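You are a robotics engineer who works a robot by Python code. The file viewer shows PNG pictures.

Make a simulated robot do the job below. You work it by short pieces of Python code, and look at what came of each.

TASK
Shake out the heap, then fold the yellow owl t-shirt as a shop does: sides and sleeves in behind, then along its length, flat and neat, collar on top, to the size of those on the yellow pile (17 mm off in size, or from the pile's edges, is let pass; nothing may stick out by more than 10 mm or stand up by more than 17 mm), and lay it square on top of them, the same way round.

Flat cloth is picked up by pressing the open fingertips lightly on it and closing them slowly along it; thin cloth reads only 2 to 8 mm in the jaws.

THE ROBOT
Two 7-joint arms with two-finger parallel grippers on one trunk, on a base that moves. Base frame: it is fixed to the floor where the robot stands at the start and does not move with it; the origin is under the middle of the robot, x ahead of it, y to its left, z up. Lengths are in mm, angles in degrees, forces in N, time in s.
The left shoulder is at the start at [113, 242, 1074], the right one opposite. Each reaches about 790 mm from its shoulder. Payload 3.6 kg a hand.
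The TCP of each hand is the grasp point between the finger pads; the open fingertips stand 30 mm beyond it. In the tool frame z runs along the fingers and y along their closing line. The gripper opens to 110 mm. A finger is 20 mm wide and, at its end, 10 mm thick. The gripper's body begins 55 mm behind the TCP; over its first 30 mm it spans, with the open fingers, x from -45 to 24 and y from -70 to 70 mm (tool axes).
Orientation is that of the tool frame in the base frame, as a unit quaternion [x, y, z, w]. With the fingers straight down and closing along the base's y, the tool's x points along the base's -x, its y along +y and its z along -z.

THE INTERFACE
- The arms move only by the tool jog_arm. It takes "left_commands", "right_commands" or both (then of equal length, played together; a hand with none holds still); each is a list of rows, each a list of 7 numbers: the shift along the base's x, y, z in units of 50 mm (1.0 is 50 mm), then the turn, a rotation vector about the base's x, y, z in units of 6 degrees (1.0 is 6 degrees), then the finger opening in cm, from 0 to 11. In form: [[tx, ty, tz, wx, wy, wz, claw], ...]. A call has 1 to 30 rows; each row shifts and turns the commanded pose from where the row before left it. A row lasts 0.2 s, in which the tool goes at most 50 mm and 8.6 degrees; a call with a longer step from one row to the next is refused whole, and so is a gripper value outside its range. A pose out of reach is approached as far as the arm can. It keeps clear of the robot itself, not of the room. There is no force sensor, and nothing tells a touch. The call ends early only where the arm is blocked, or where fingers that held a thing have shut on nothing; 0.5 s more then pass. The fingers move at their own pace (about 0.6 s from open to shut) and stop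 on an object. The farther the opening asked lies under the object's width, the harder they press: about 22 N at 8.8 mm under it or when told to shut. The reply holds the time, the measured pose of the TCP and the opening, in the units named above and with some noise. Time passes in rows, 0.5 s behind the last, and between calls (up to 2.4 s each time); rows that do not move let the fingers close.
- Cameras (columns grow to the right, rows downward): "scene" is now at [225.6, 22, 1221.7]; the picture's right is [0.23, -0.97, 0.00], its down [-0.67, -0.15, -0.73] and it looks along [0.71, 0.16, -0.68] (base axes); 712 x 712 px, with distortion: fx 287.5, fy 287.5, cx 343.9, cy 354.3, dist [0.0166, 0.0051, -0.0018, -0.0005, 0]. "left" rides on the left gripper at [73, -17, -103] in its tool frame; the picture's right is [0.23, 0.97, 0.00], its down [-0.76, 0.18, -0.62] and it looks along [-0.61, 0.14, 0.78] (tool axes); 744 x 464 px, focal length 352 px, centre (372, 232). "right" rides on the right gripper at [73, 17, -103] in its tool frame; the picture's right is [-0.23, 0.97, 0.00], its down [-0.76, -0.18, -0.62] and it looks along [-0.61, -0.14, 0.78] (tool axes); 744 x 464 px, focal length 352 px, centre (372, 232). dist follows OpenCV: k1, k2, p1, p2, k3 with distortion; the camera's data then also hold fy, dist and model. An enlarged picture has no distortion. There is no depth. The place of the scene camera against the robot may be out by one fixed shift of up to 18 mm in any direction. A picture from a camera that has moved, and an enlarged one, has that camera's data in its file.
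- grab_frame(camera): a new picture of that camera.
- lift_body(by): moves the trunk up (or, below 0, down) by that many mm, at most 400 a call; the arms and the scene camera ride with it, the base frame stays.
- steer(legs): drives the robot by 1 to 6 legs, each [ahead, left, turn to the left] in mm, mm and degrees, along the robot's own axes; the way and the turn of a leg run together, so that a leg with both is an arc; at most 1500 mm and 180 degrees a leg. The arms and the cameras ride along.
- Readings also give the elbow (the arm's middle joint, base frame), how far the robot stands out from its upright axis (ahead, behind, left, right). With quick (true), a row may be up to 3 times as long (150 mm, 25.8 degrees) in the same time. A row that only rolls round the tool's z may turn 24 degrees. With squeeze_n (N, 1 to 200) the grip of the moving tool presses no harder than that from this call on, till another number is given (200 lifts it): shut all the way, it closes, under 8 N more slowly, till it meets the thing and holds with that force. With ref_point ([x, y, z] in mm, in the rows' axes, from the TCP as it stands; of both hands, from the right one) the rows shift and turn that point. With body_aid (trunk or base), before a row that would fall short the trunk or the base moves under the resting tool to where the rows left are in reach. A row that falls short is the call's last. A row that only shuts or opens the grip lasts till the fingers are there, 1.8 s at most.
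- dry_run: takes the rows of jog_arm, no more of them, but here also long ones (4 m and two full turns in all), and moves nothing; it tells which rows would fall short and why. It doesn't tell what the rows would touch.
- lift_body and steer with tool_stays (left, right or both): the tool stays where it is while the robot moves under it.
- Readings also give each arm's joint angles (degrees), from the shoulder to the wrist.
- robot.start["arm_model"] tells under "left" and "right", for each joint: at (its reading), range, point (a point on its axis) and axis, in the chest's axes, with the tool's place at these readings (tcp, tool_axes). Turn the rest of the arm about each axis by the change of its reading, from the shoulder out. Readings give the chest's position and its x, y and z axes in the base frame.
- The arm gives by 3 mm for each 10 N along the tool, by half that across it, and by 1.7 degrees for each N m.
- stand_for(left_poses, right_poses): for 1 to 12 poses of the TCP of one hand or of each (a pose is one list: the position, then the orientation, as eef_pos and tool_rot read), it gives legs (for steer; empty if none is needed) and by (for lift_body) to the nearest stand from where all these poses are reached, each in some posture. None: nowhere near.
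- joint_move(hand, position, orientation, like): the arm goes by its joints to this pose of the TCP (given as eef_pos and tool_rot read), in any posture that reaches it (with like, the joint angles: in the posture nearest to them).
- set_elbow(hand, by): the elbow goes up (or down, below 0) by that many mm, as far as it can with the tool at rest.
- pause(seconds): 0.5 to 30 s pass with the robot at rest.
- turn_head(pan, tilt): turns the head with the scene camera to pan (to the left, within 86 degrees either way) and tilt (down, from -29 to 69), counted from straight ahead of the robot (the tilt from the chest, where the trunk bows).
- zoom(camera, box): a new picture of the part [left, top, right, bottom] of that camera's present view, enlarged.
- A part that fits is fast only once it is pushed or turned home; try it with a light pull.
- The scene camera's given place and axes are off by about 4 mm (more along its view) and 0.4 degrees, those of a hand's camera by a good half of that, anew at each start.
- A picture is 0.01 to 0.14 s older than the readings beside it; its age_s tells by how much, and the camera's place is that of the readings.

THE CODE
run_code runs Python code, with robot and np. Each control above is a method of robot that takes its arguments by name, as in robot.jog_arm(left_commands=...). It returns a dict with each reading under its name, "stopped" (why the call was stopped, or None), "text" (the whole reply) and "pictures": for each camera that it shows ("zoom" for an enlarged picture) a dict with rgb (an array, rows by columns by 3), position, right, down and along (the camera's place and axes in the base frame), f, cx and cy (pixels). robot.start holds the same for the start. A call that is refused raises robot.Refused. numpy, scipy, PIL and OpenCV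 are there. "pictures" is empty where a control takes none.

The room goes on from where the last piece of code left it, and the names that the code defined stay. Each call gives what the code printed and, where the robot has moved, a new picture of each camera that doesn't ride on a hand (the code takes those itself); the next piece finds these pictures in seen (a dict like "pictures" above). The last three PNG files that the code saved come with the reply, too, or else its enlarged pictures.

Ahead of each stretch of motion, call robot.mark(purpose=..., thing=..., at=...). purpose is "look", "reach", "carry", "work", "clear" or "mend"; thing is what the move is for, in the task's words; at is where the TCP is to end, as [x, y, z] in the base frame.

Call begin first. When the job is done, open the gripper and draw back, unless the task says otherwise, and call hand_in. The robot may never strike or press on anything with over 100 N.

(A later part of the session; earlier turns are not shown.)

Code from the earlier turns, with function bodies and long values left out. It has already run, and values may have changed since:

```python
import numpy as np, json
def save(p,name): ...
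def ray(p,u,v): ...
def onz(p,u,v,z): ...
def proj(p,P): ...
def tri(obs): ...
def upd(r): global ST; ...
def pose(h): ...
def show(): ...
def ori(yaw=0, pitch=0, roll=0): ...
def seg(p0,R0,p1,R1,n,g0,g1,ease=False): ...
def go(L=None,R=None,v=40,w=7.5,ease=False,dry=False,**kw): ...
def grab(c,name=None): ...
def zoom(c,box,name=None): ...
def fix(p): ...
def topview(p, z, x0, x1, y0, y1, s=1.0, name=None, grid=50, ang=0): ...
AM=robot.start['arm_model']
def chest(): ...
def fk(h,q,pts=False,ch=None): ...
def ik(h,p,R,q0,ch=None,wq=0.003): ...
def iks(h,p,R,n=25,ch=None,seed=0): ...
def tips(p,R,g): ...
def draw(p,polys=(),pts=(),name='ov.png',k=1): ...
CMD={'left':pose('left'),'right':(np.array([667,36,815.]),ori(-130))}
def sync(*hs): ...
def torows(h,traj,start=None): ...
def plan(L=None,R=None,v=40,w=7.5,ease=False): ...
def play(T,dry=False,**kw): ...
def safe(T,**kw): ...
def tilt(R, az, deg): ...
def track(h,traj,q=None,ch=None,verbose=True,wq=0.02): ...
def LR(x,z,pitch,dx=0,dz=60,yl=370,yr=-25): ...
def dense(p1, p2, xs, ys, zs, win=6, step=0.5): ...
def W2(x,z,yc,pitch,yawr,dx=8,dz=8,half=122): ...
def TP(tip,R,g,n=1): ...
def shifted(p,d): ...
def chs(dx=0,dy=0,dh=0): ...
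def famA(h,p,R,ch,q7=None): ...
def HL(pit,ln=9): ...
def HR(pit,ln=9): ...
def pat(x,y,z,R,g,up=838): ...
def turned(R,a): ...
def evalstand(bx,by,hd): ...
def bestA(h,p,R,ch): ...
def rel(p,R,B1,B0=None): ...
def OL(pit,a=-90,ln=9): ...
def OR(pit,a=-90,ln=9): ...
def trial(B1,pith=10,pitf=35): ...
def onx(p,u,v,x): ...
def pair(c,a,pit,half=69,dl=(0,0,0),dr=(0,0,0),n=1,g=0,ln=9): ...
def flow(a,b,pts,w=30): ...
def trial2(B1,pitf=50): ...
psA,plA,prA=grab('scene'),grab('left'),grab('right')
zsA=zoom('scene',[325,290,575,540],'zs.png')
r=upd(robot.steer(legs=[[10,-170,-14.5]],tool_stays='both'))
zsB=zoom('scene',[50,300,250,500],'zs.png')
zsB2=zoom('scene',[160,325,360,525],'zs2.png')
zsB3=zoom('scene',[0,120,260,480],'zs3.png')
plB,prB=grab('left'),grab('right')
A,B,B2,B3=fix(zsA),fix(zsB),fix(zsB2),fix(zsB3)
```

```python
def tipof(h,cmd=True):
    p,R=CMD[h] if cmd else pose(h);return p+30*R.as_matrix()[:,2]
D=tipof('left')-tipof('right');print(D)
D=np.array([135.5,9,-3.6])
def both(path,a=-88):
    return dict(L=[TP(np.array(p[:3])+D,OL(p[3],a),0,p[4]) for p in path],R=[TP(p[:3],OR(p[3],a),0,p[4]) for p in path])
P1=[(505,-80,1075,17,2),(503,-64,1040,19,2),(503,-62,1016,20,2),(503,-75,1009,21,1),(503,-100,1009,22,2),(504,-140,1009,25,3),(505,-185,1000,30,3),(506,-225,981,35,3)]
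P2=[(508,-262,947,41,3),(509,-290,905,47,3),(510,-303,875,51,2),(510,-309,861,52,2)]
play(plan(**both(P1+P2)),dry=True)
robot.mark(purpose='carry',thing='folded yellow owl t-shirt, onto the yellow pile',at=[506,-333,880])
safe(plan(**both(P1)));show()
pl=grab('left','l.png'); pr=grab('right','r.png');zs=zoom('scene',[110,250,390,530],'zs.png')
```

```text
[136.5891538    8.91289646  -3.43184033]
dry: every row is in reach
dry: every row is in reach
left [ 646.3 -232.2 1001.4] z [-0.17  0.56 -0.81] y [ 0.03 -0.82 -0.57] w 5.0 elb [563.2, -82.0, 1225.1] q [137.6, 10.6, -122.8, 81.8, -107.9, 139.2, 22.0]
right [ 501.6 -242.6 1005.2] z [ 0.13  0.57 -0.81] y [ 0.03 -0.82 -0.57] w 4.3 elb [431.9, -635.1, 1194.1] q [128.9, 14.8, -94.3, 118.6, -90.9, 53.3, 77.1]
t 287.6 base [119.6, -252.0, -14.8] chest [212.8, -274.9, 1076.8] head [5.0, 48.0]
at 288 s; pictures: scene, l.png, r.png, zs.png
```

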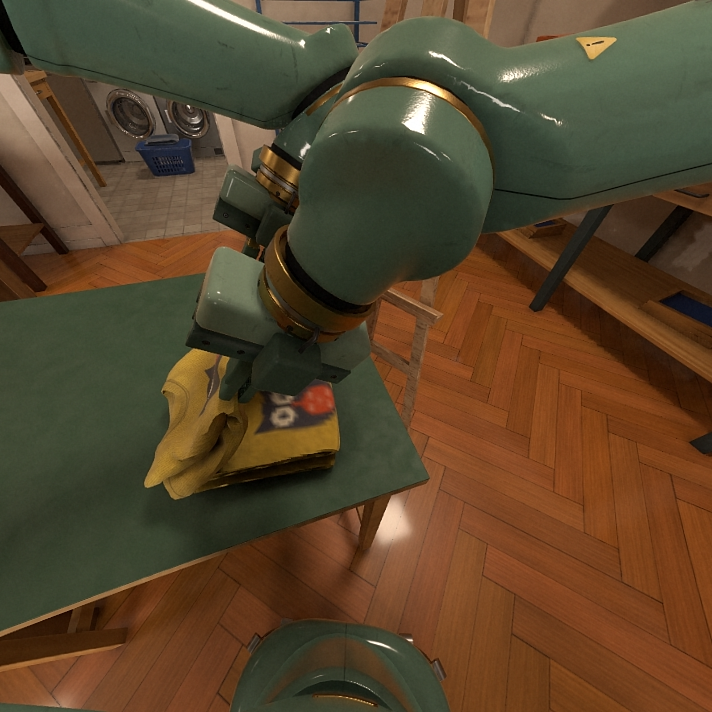

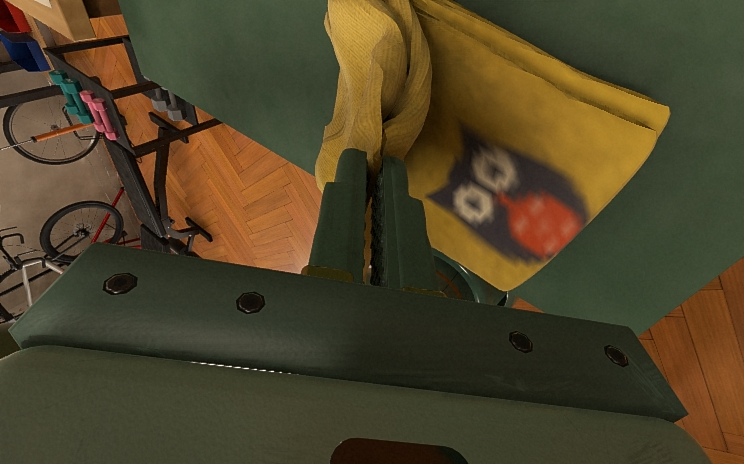

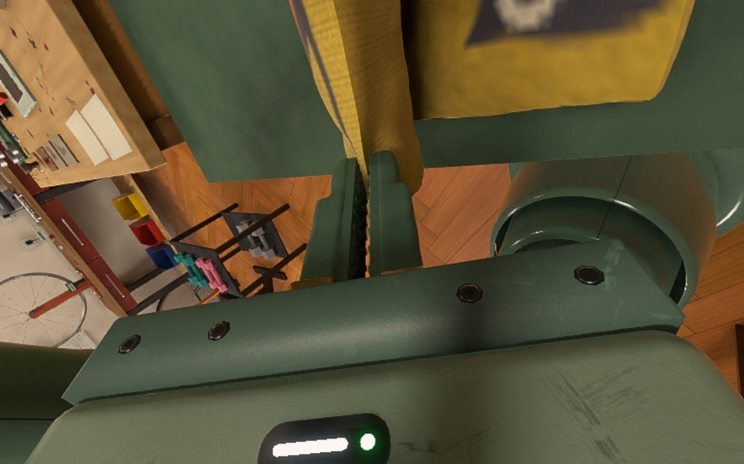

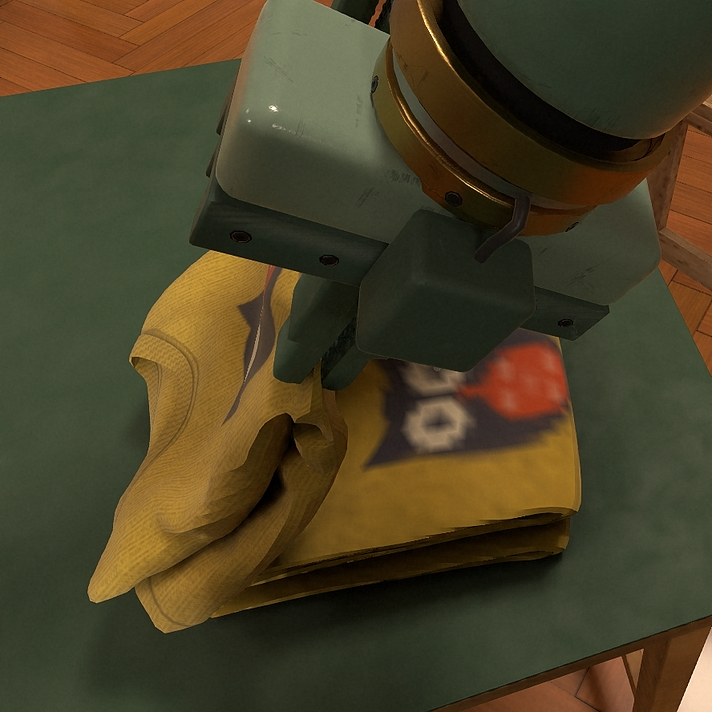

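```python
Z=fix(zs)
for z in (825,840,855,870):
    print(z,[onz(Z,u,v,z).round() for u,v in((165,632),(137,587),(210,615),(255,578),(92,601),(131,358),(117,515))])
print('pile',[onz(Z,u,v,842).round() for u,v in((579,508),(363,467))])
zl=zoom('left',[280,0,520,200],'zl.png');zr=zoom('right',[270,0,560,230],'zr.png')
ps=grab('scene');zs2=zoom('scene',[135,400,255,520],'zs2.png')
```

```text
825 [array([ 473., -116.,  825.]), array([497., -98., 825.]), array([ 478., -136.,  825.]), array([ 492., -155.,  825.]), array([494., -78., 825.]), array([644., -61., 825.]), array([538., -78., 825.])]
840 [array([ 468., -123.,  840.]), array([ 491., -106.,  840.]), array([ 472., -143.,  840.]), array([ 486., -161.,  840.]), array([488., -86., 840.]), array([631., -70., 840.]), array([530., -87., 840.])]
855 [array([ 462., -131.,  855.]), array([ 485., -114.,  855.]), array([ 466., -149.,  855.]), array([ 480., -167.,  855.]), array([482., -95., 855.]), array([619., -80., 855.]), array([522., -96., 855.])]
870 [array([ 457., -138.,  870.]), array([ 478., -122.,  870.]), array([ 461., -156.,  870.]), array([ 474., -173.,  870.]), array([ 475., -104.,  870.]), array([607., -89., 870.]), array([ 514., -105.,  870.])]
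pile [array([ 493., -321.,  842.]), array([ 535., -211.,  842.])]
at 288 s; pictures: zl.png, zr.png, zs2.png
```

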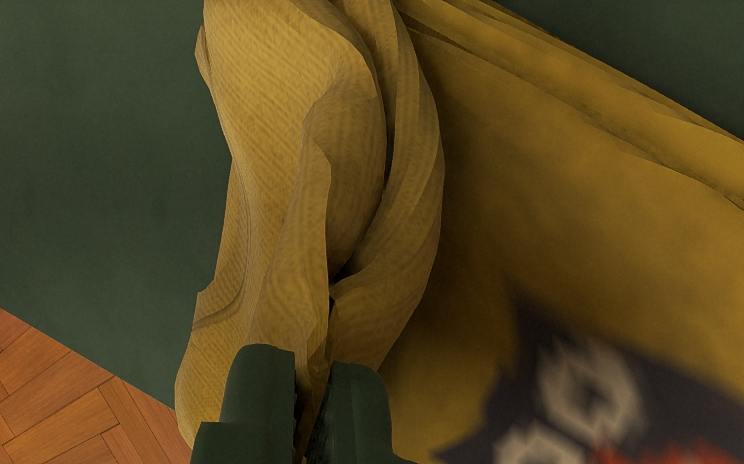

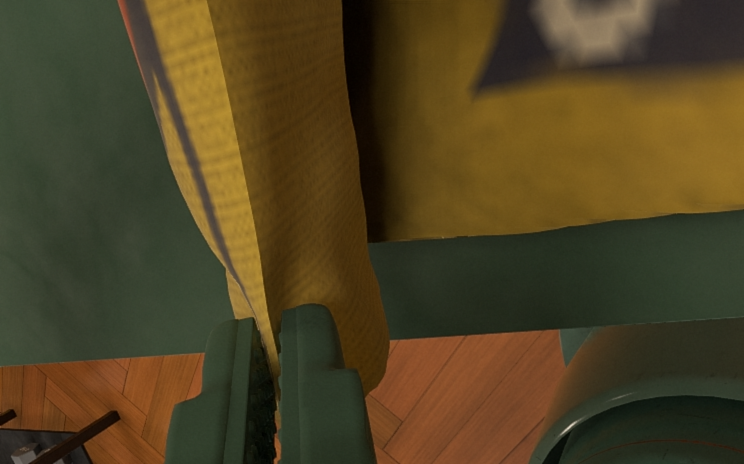

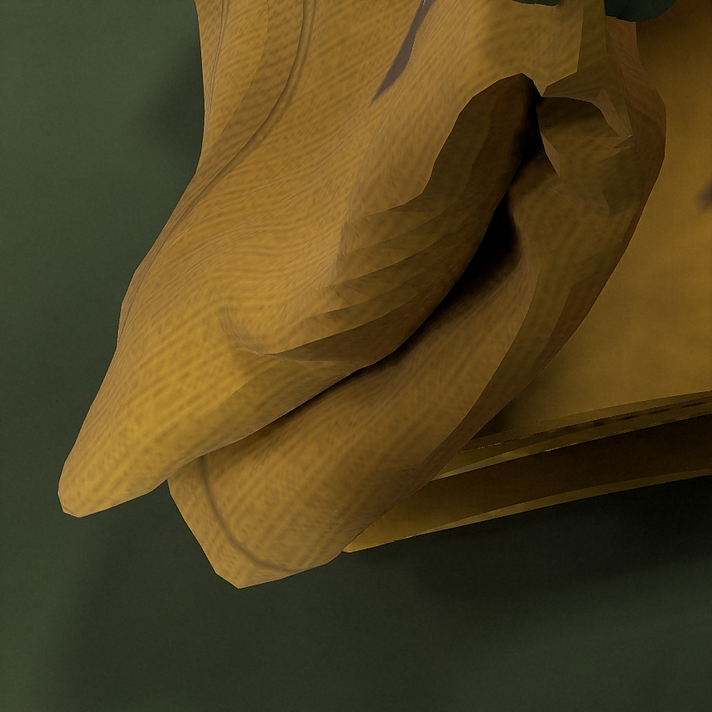

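```python
P2=[(509,-262,947,41,3),(511,-290,905,47,3),(512,-304,878,51,3)]
safe(plan(**both(P2)));show()
pl=grab('left','l.png'); pr=grab('right','r.png');zs=zoom('scene',[130,300,370,540],'zs.png')
```

```text
dry: every row is in reach
left [ 652.9 -317.9  892.7] z [-0.18  0.76 -0.62] y [ 0.02 -0.63 -0.78] w 4.7 elb [538.1, -235.0, 1113.0] q [117.5, -19.5, -141.4, 44.6, -115.6, 152.6, 2.6]
right [ 507.7 -327.4  896.5] z [ 0.13  0.77 -0.62] y [ 0.02 -0.63 -0.78] w 4.3 elb [385.9, -740.0, 1076.0] q [107.2, 36.9, -104.3, 126.9, -96.9, 31.7, 65.0]
t 290.4 base [119.6, -252.0, -14.8] chest [212.3, -275.2, 1078.2] head [5.0, 48.0]
at 290 s; pictures: scene, l.png, r.png, zs.png
```

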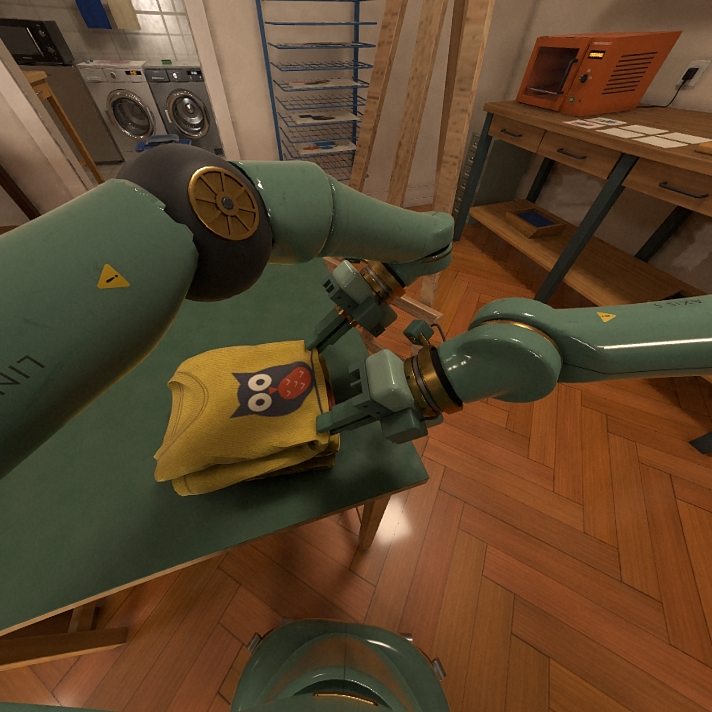

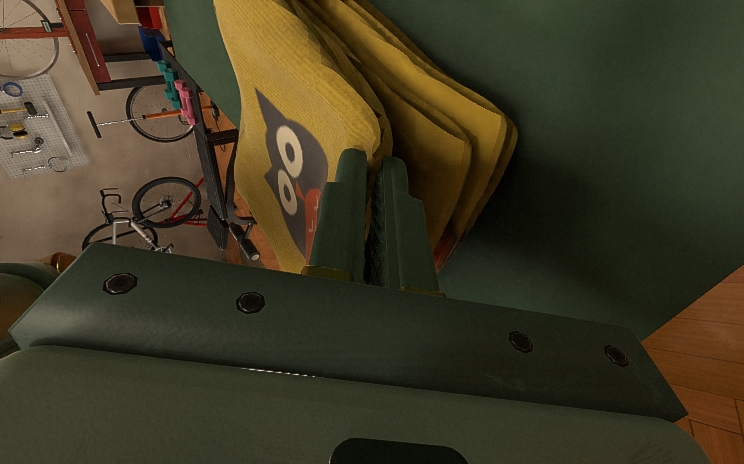

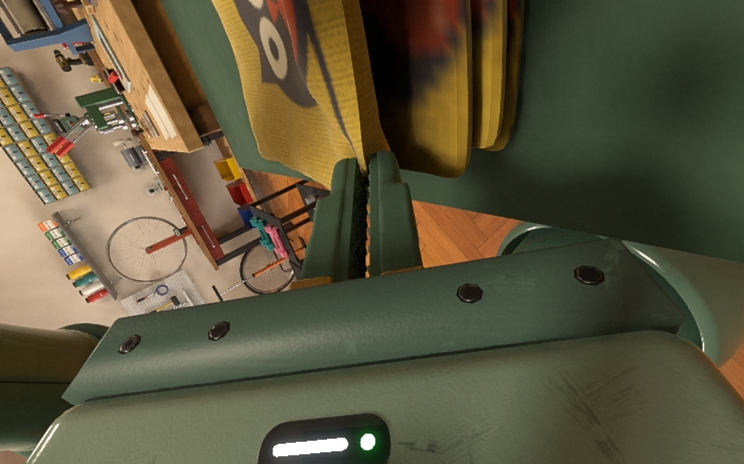

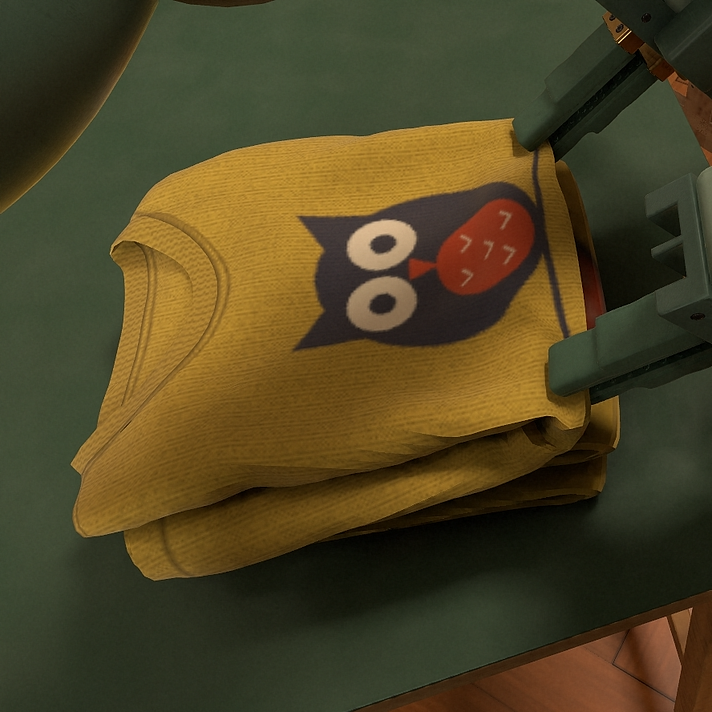

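```python
Z=fix(zs);zsC=zs
zl=zoom('left',[190,0,540,280],'zl.png');zr=zoom('right',[190,0,540,230],'zr.png')
PILE=np.array([[520,-105,838],[483,-130,840],[494,-321,840],[665,-316,841],[663,-130,842],[616,-106,842]],float)
for z in (845,860,875,890):
    print(z,[onz(Z,u,v,z).round()[:2].tolist() for u,v in((152,579),(260,558),(400,518),(82,536),(72,466),(110,250),(165,178),(250,146),(400,131),(512,119),(585,425),(580,250))])
draw(Z,polys=[PILE,PILE+[0,0,22]]+list(tips(*pose('left'),4.7))+list(tips(*pose('right'),4.3)),name='ov.png')
```

```text
845 [[468.0, -131.0], [469.0, -172.0], [476.0, -227.0], [490.0, -99.0], [522.0, -88.0], [640.0, -77.0], [687.0, -96.0], [704.0, -139.0], [702.0, -224.0], [701.0, -290.0], [503.0, -308.0], [599.0, -318.0]]
860 [[463.0, -138.0], [464.0, -177.0], [470.0, -230.0], [484.0, -108.0], [514.0, -97.0], [627.0, -86.0], [672.0, -104.0], [689.0, -146.0], [686.0, -228.0], [685.0, -290.0], [496.0, -307.0], [588.0, -317.0]]
875 [[457.0, -145.0], [458.0, -183.0], [464.0, -233.0], [477.0, -116.0], [506.0, -105.0], [614.0, -95.0], [657.0, -113.0], [673.0, -153.0], [671.0, -231.0], [670.0, -291.0], [489.0, -307.0], [577.0, -316.0]]
890 [[452.0, -152.0], [453.0, -188.0], [458.0, -236.0], [471.0, -124.0], [499.0, -114.0], [602.0, -105.0], [643.0, -121.0], [658.0, -159.0], [656.0, -234.0], [655.0, -291.0], [482.0, -307.0], [566.0, -316.0]]
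at 290 s; pictures: zl.png, zr.png, ov.png
```

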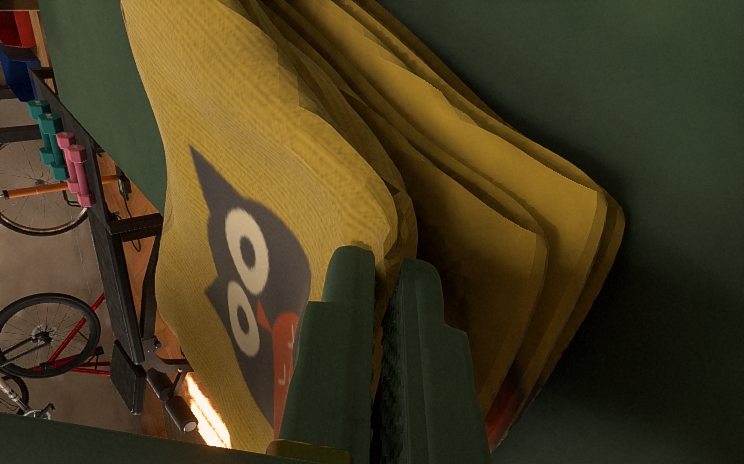

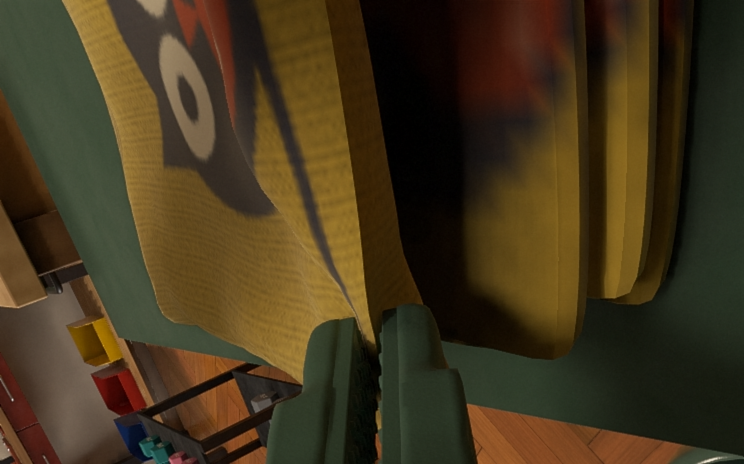

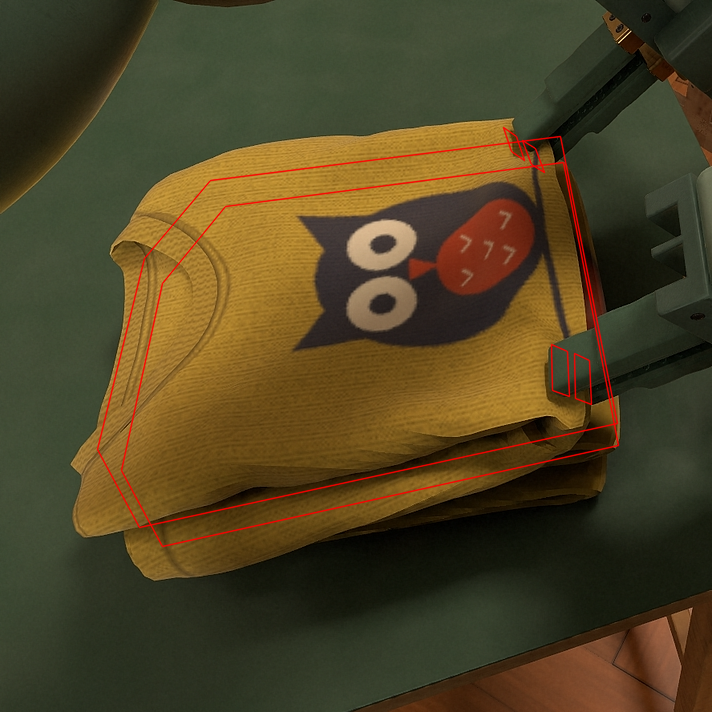

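```python
print('ear near',tri([(Z,293,351),(zr,165,165)]),tri([(Z,293,351),(zl,205,289)]),'far',tri([(Z,299,216),(zl,191,146)]))
print('eye near',tri([(Z,382,304),(zr,187,97)]),tri([(Z,382,304),(zl,240,318)]),'far',tri([(Z,382,244),(zl,247,250)]))
print('C near sh',tri([(Z,82,536),(zr,165,320)]))
print('pile corner L',onz(zl,541,236,841).round(1),'R',onz(zr,562,357,840).round(1))
print('cams',zl['position'],zr['position'])
pl=grab('left');pr=grab('right')
draw(zl,polys=[PILE,PILE+[0,0,22]],name='a.png');draw(zr,polys=[PILE,PILE+[0,0,22]],name='b.png')
zl2=zoom('left',[200,0,460,170],'zl2.png')
```

```text
ear near (array([ 550.1, -183.3,  866.1]), [0.3, 0.3]) (array([ 550.4, -182.6,  866.5]), [1.1, 1.1]) far (array([ 622.6, -181.3,  873.2]), [0.6, 0.6])
eye near (array([ 567.1, -222.3,  868.2]), [0.4, 0.4]) (array([ 567.1, -221.3,  869.4]), [1.7, 1.7]) far (array([ 602.2, -220.6,  868.9]), [1.3, 1.3])
C near sh (array([ 484. , -108.3,  862.2]), [1.0, 1.0])
pile corner L [ 668.5 -310.9  841. ] R [ 499.4 -318.8  840. ]
cams [ 743.2 -375.5  963.8] [ 568.4 -424.5  954.2]
at 290 s; pictures: a.png, b.png, zl2.png
```

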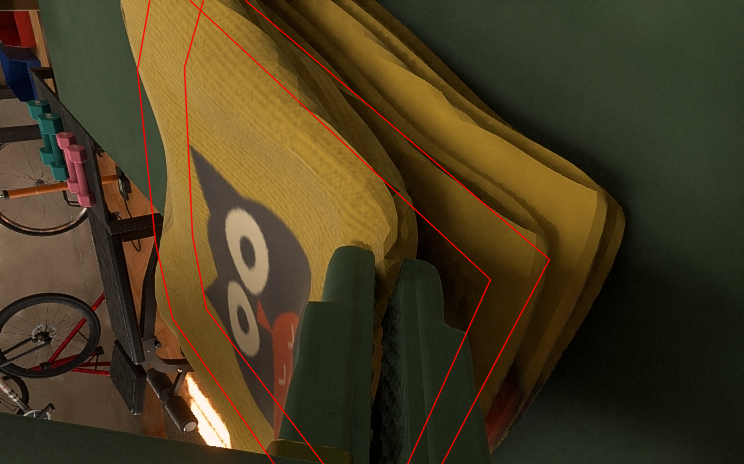

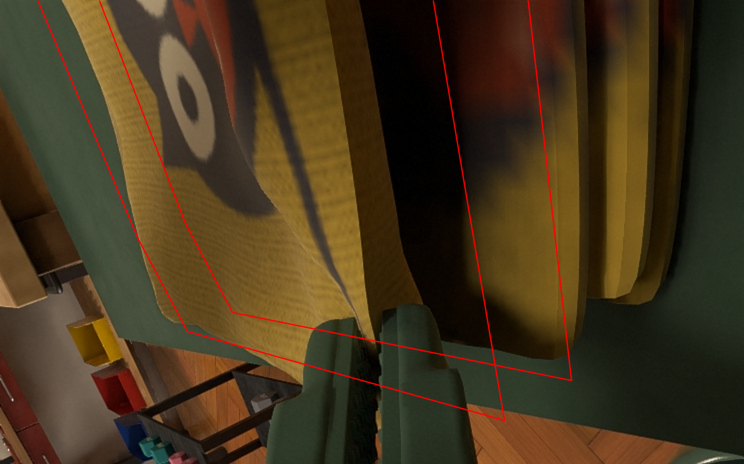

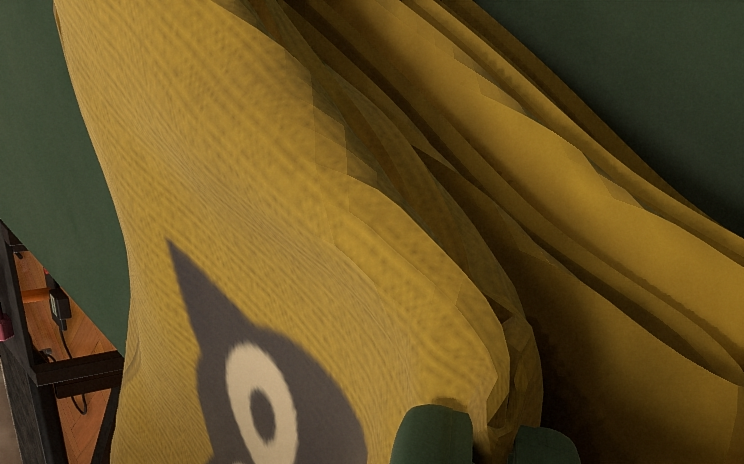

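```python
def both2(path,a=-88,DD=None):
    DD=D if DD is None else DD
    return dict(L=[TP(np.array(p[:3])+DD,OL(p[3],a),p[5],p[4]) for p in path],R=[TP(p[:3],OR(p[3],a),p[5],p[4]) for p in path])
P3=[(511,-306,861,51,3,0)]
P4=[(511,-306,863,51,3,18),(511,-306,863,51,1,18),(511,-322,872,48,3,18),(511,-330,895,40,3,18),(511,-318,915,25,3,10)]
play(plan(**both2(P3+P4)),dry=True)
print(AM['left']['range'])
```

```text
dry: every row is in reach
[[-66.0, 170.0], [-23.0, 147.0], [-147.0, 147.0], [2.0, 144.0], [-164.0, 164.0], [-164.0, 164.0], [-172.0, 172.0]]
at 290 s; pictures: scene
```

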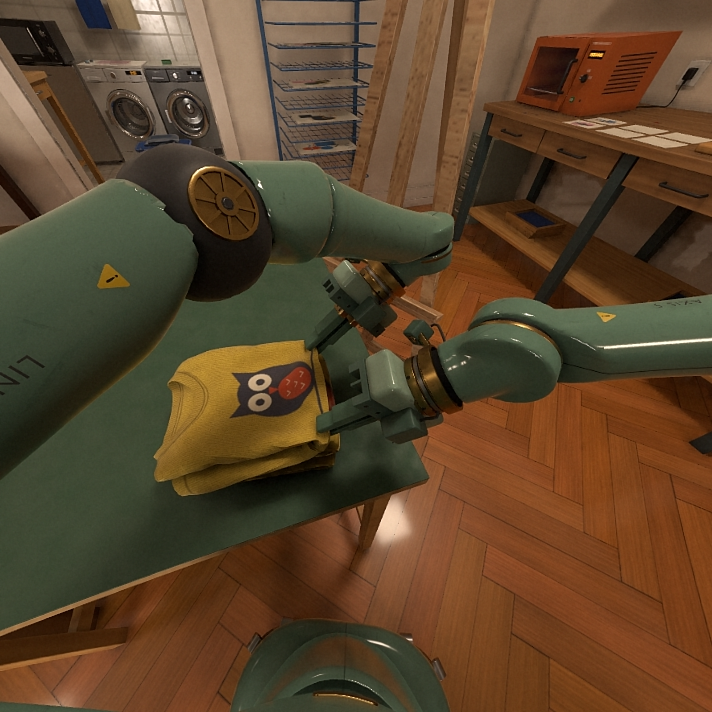

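```python
safe(plan(**both2(P3)))
robot.mark(purpose='clear',thing='folded yellow owl t-shirt',at=[506,-343,922])
P4=[(511,-306,864,51,3,18),(511,-306,864,51,1,18),(511,-324,873,48,3,18),(511,-330,895,38,3,14)]
safe(plan(**both2(P4)));show()
pl=grab('left','l.png'); pr=grab('right','r.png');zs=zoom('scene',[130,300,370,540],'zs.png')
```

```text
dry: every row is in reach
dry: every row is in reach
left [ 652.3 -339.4  914.6] z [-0.18  0.6  -0.78] y [ 0.02 -0.79 -0.61] w 14.9 elb [556.0, -203.1, 1131.0] q [119.4, -11.4, -122.9, 51.1, -118.0, 145.9, 13.6]
right [ 507.2 -349.   918. ] z [ 0.13  0.61 -0.78] y [ 0.03 -0.79 -0.62] w 14.6 elb [388.0, -733.1, 1124.8] q [118.0, 35.2, -104.8, 128.3, -97.1, 45.4, 65.3]
t 294.1 base [119.5, -252.0, -14.8] chest [212.9, -275.1, 1077.4] head [5.0, 48.0]
at 294 s; pictures: scene, l.png, r.png, zs.png
```

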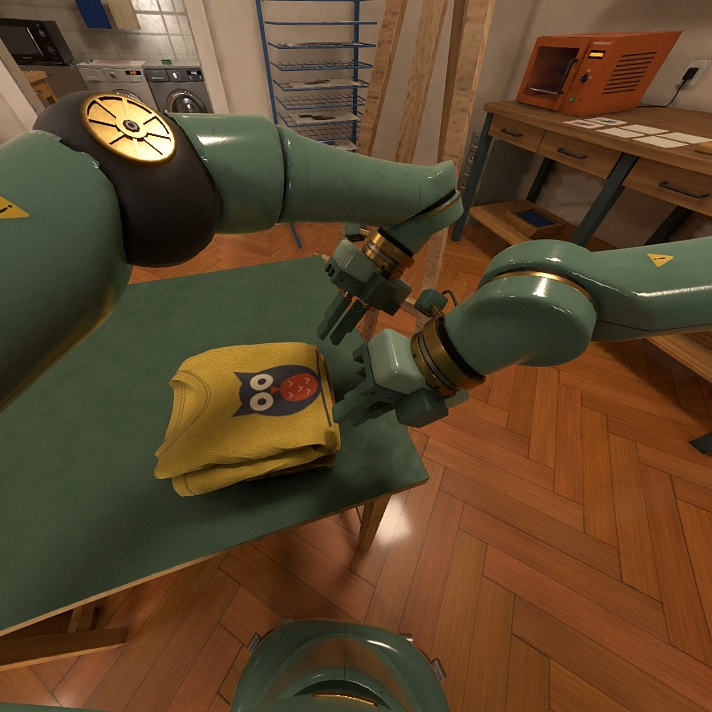

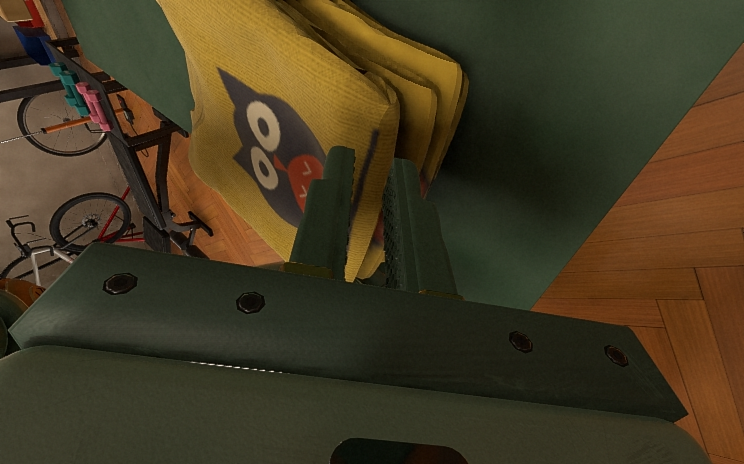

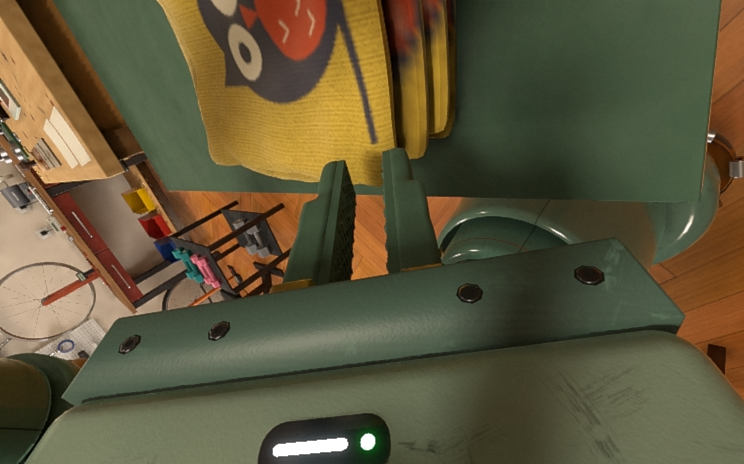

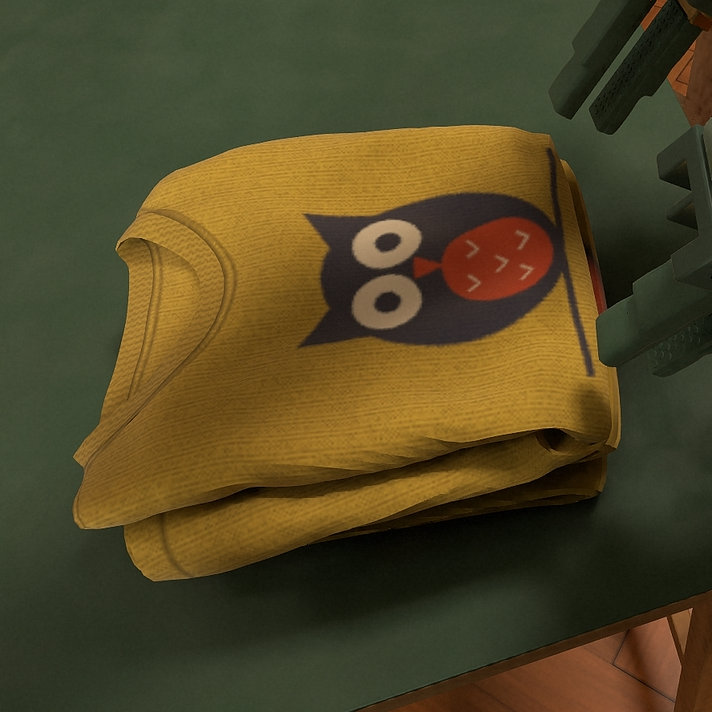

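```python
Z=fix(zs);zsD=zs
zl=zoom('left',[130,0,490,290],'zl.png');zr=zoom('right',[140,0,480,220],'zr.png')
```

```text
at 294 s; pictures: zl.png, zr.png
```

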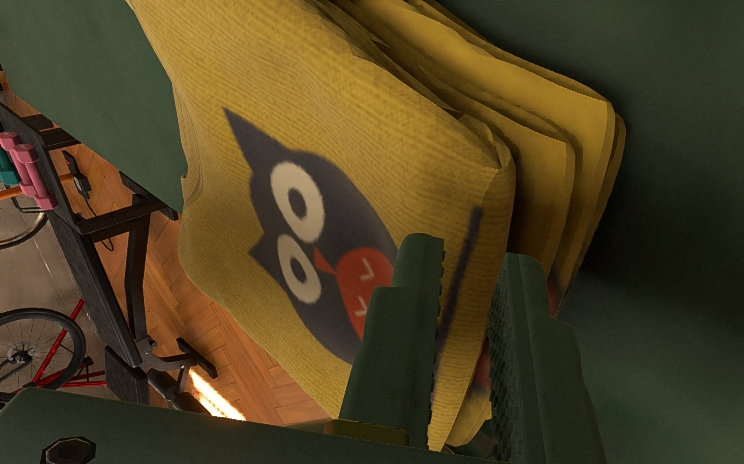

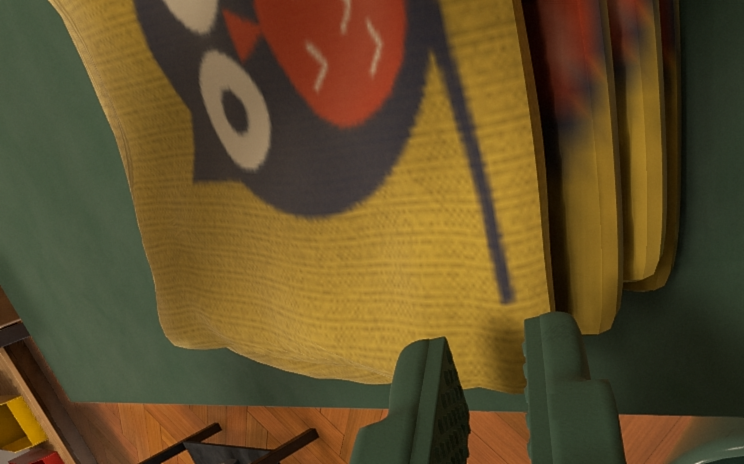

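```python
print('branch near',tri([(Z,591,376),(zr,508,303)]),'far',tri([(Z,550,149),(zl,477,208)]))
print('ear near',tri([(Z,298,347),(zr,193,183)]),tri([(Z,298,347),(zl,248,251)]),'far',tri([(Z,303,213),(zl,223,107)]))
print('chev',tri([(Z,531,268),(zr,380,47)]),tri([(Z,479,281),(zr,325,66)]))
print('C near sh',tri([(Z,82,529),(zr,175,346)]),'fold far',tri([(Z,549,135),(zl,500,165)]),'fold near',tri([(Z,606,440),(zr,522,392)]))
print('tip near',tri([(Z,73,457),(zl,180,180)]))
for z in (835,850,865,880):
    print(z,[onz(Z,u,v,z).round()[:2].tolist() for u,v in((152,581),(260,560),(400,520),(500,485),(82,529),(73,457),(116,249),(165,178),(250,143),(400,128),(500,125))])
xs=np.arange(500,665,20);ys=np.arange(-130,-311,-20)
d=dense(Z,zr,xs,ys,np.arange(848,895,1.0),win=8,step=.6)
print('    ',ys)
for x,row in zip(xs,d): print(x,' '.join('%3d%s'%(z,' ' if c>.35 else '?') for c,z in row))
```

```text
branch near (array([ 515.4, -312.3,  867.8]), [1.1, 1.1]) far (array([ 651. , -307.1,  869.5]), [2.6, 2.6])
ear near (array([ 550.8, -186.3,  867.3]), [0.2, 0.2]) (array([ 551.5, -185.6,  866.7]), [0.7, 0.7]) far (array([ 623.9, -183.8,  873. ]), [0.3, 0.3])
chev (array([ 573. , -292.5,  871.2]), [0.0, 0.0]) (array([ 572.5, -267.6,  867.1]), [0.0, 0.0])
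C near sh (array([ 486.5, -108.4,  861.8]), [0.6, 0.6]) fold far (array([ 664.8, -307.9,  865.9]), [2.4, 2.4]) fold near (array([ 489.1, -312.3,  865.9]), [4.3, 4.3])
tip near (array([526.8, -86.8, 843.8]), [0.3, 0.3])
835 [[471.0, -127.0], [472.0, -169.0], [479.0, -225.0], [487.0, -268.0], [498.0, -94.0], [531.0, -82.0], [648.0, -75.0], [696.0, -91.0], [716.0, -135.0], [714.0, -223.0], [706.0, -283.0]]
850 [[466.0, -134.0], [467.0, -174.0], [473.0, -229.0], [481.0, -269.0], [491.0, -102.0], [523.0, -91.0], [635.0, -84.0], [681.0, -99.0], [701.0, -142.0], [699.0, -226.0], [691.0, -283.0]]
865 [[460.0, -141.0], [461.0, -180.0], [468.0, -232.0], [475.0, -271.0], [485.0, -111.0], [515.0, -100.0], [623.0, -93.0], [667.0, -108.0], [685.0, -149.0], [683.0, -229.0], [676.0, -284.0]]
880 [[455.0, -148.0], [456.0, -185.0], [462.0, -235.0], [469.0, -272.0], [478.0, -119.0], [507.0, -108.0], [610.0, -102.0], [652.0, -116.0], [670.0, -155.0], [668.0, -232.0], [661.0, -285.0]]
     [-130 -150 -170 -190 -210 -230 -250 -270 -290 -310]
500 892? 862? 853? 874  877? 867? 877? 857? 870? 891?
520 849? 849? 866? 876? 876? 894? 894? 887? 863? 869 
540 865? 860? 857? 861? 862? 871  871  868  869  868 
560 868? 854  865  867  868  869  868  855  873  869 
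580 850? 870  869? 868  867  869  869  866? 863? 869?
600 863? 869? 862? 879? 893? 893  886  848? 848? 848?
620 855? 848? 848? 848? 848? 848? 848? 848? 848? 848?
640 848? 848? 848? 848? 848? 848? 848? 848? 848? 848?
660 848? 848? 848? 848? 848? 848? 848? 848? 848? 848?
at 294 s; pictures: none, as the robot has not moved
```

```python
robot.mark(purpose='work',thing='folded yellow owl t-shirt: draw the top half back to the length of the pile',at=[510,-298,892])
D2=np.array([134,5,-3.6])
P5=[(515,-290,888,8,4,12),(515,-280,874,0,2,12),(515,-280,861,0,2,12),(515,-280,861,0,1,12),(515,-292,861,0,4,12)]
safe(plan(**both2(P5,DD=D2)));show()
pl=grab('left','l.png'); pr=grab('right','r.png');zs=zoom('scene',[130,300,370,540],'zs.png')
```

```text
dry: every row is in reach
left [ 653.7 -287.   886.2] z [-0.16 -0.   -0.99] y [ 0.03 -1.   -0.  ] w 11.8 elb [602.1, -8.1, 1070.1] q [104.5, 26.9, -88.8, 91.9, -118.5, 112.7, 44.9]
right [ 510.6 -292.3  890.3] z [ 0.16  0.   -0.99] y [ 0.03 -1.    0.  ] w 11.8 elb [448.0, -546.9, 1213.9] q [134.1, -2.0, -111.8, 112.7, -98.5, 70.4, 72.6]
t 297.1 base [119.6, -252.1, -14.8] chest [212.6, -274.9, 1077.7] head [5.0, 48.0]
at 297 s; pictures: scene, l.png, r.png, zs.png
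```

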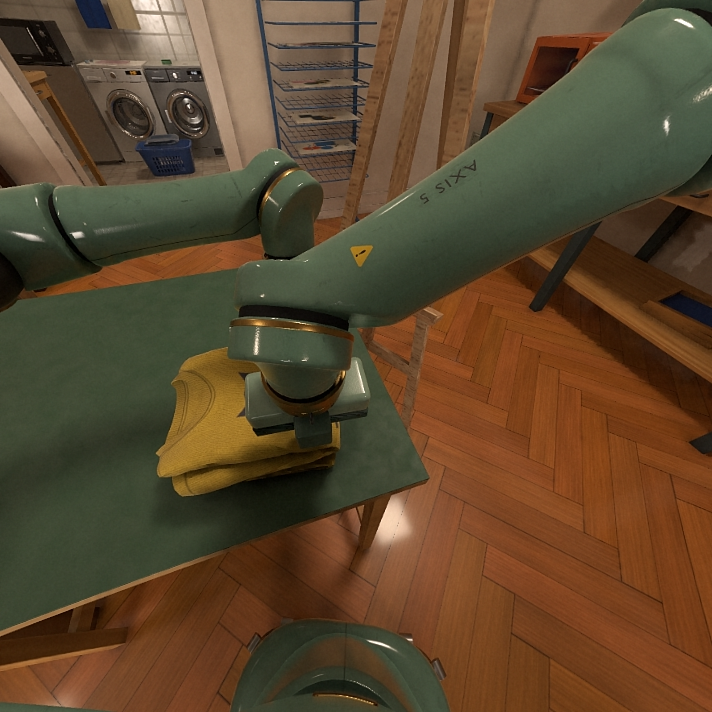

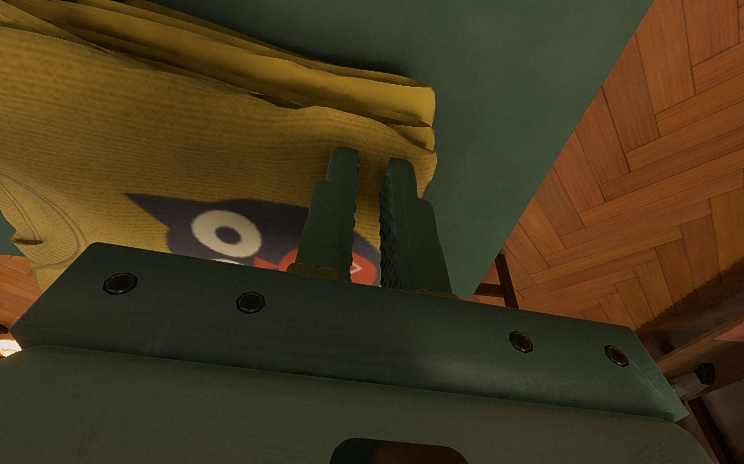

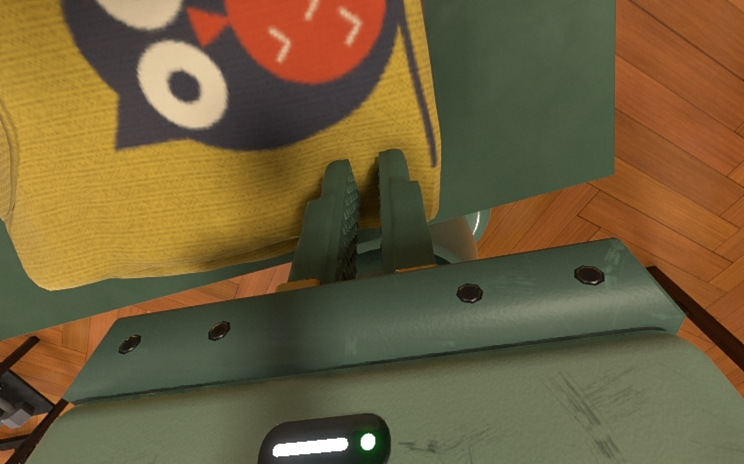

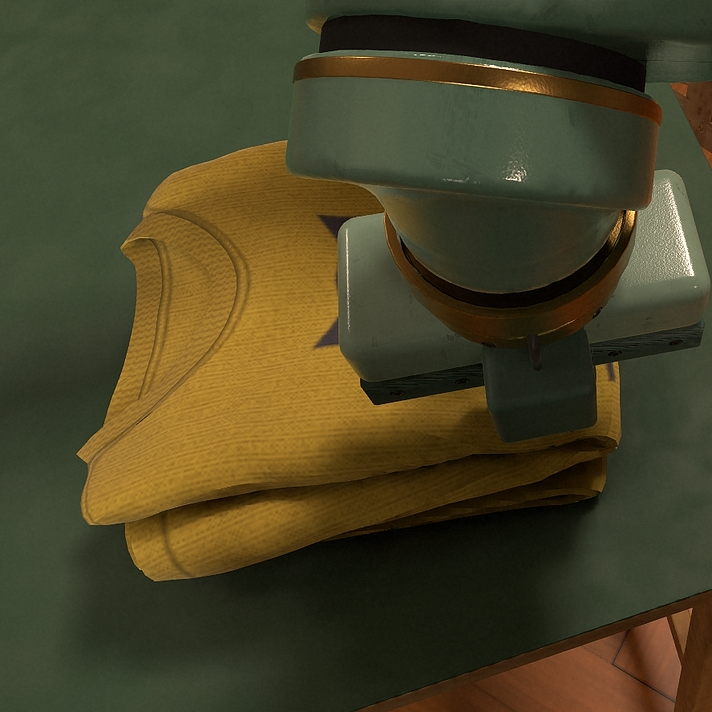

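```python
Z=fix(zs)
print('ear near',tri([(Z,314,347),(pr,115,149)]),'far',tri([(Z,318,215),(pl,123,195)]),'branch',tri([(Z,611,380),(pr,434,167)]),'sh',tri([(Z,90,524),(pr,50,290)]))
print('fold edge',[onz(pr,u,v,857).round() for u,v in((420,0),(436,100),(441,180),(432,221))],[onz(pl,u,v,857).round() for u,v in((437,160),(428,190))])
P6=[(515,-304,860.5,0,4,12),(515,-304,860.5,0,1,12)]
safe(plan(**both2(P6,DD=D2)));show()
pl=grab('left','l.png'); pr=grab('right','r.png');zs=zoom('scene',[130,300,370,540],'zs.png')
```

```text
ear near (array([ 548.9, -193.6,  867.9]), [0.2, 0.2]) far (array([ 622.1, -190.7,  872.1]), [0.2, 0.2]) branch (array([ 515.1, -320.3,  860.2]), [1.3, 1.3]) sh (array([ 486.1, -112.7,  863.9]), [0.6, 0.6])
fold edge [array([ 575., -321.,  857.]), array([ 541., -323.,  857.]), array([ 507., -322.,  857.]), array([ 488., -315.,  857.])] [array([ 664., -312.,  857.]), array([ 648., -314.,  857.])]
dry: every row is in reach
left [ 653.8 -299.5  886.7] z [-0.16 -0.   -0.99] y [ 0.03 -1.   -0.  ] w 11.8 elb [604.0, -19.8, 1070.1] q [104.6, 24.7, -88.8, 90.0, -118.5, 112.7, 45.2]
right [ 510.3 -304.2  889.7] z [ 0.16  0.   -0.99] y [ 0.03 -1.    0.  ] w 11.8 elb [445.9, -557.1, 1215.0] q [134.2, -0.1, -112.5, 114.4, -99.0, 70.0, 72.4]
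t 298.2 base [119.6, -252.1, -14.8] chest [212.7, -275.0, 1077.7] head [5.0, 48.0]
at 298 s; pictures: scene, l.png, r.png, zs.png
```

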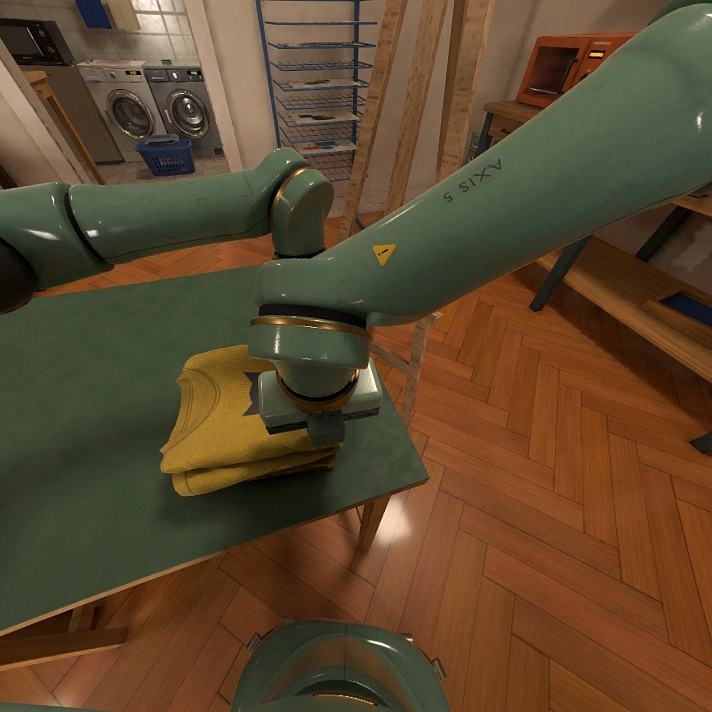

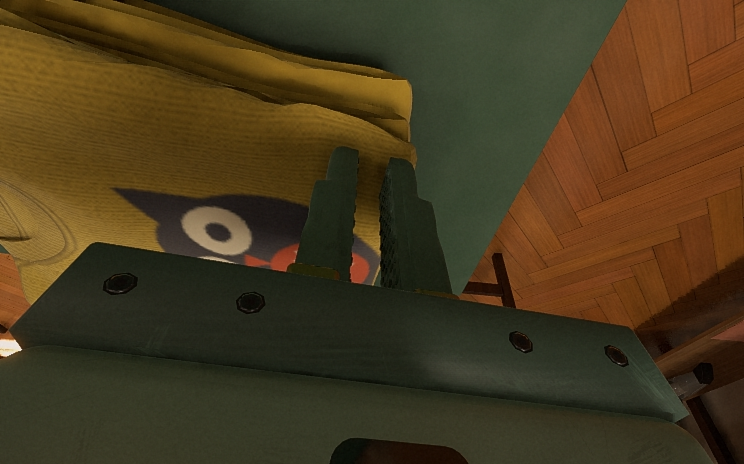

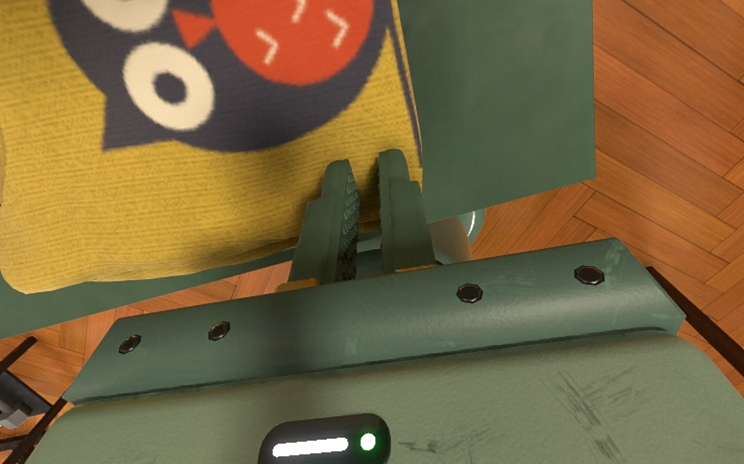

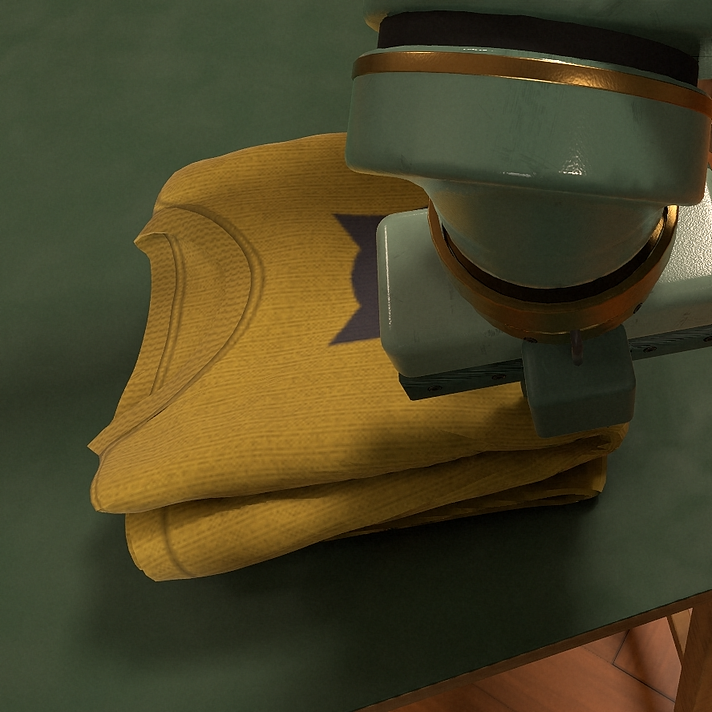

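```python
robot.mark(purpose='reach',thing='side edges of the folded yellow owl t-shirt',at=[448,-180,905])
VL=lambda ln=0,pit=0:OL(pit,-88,ln)
VR=lambda ln=0,pit=0:OR(pit,-88,ln)
T=plan(L=[TP([650,-299,882],VL(9),12,2),TP([675,-255,895],VL(7),35,3),TP([698,-178,880],VL(5),62,4)],
       R=[TP([514,-304,886],VR(9),12,2),TP([480,-260,898],VR(7),35,3),TP([450,-182,880],VR(5),62,4)])
safe(T);show()
pl=grab('left','l.png'); pr=grab('right','r.png');zs=zoom('scene',[130,300,370,540],'zs.png')
```

```text
dry: every row is in reach
left [ 700.2 -178.1  909.9] z [-0.08 -0.01 -1.  ] y [ 0.03 -1.    0.  ] w 62.0 elb [579.0, 77.9, 1093.0] q [110.0, 43.1, -91.9, 96.1, -119.0, 113.2, 32.4]
right [ 447.3 -182.4  910. ] z [ 0.09  0.   -1.  ] y [ 0.03 -1.    0.  ] w 62.6 elb [443.1, -448.9, 1211.9] q [135.6, -19.6, -101.3, 102.3, -91.4, 77.2, 77.0]
t 300.9 base [119.6, -252.0, -14.8] chest [212.6, -274.8, 1077.7] head [5.0, 48.0]
at 301 s; pictures: scene, l.png, r.png, zs.png
```

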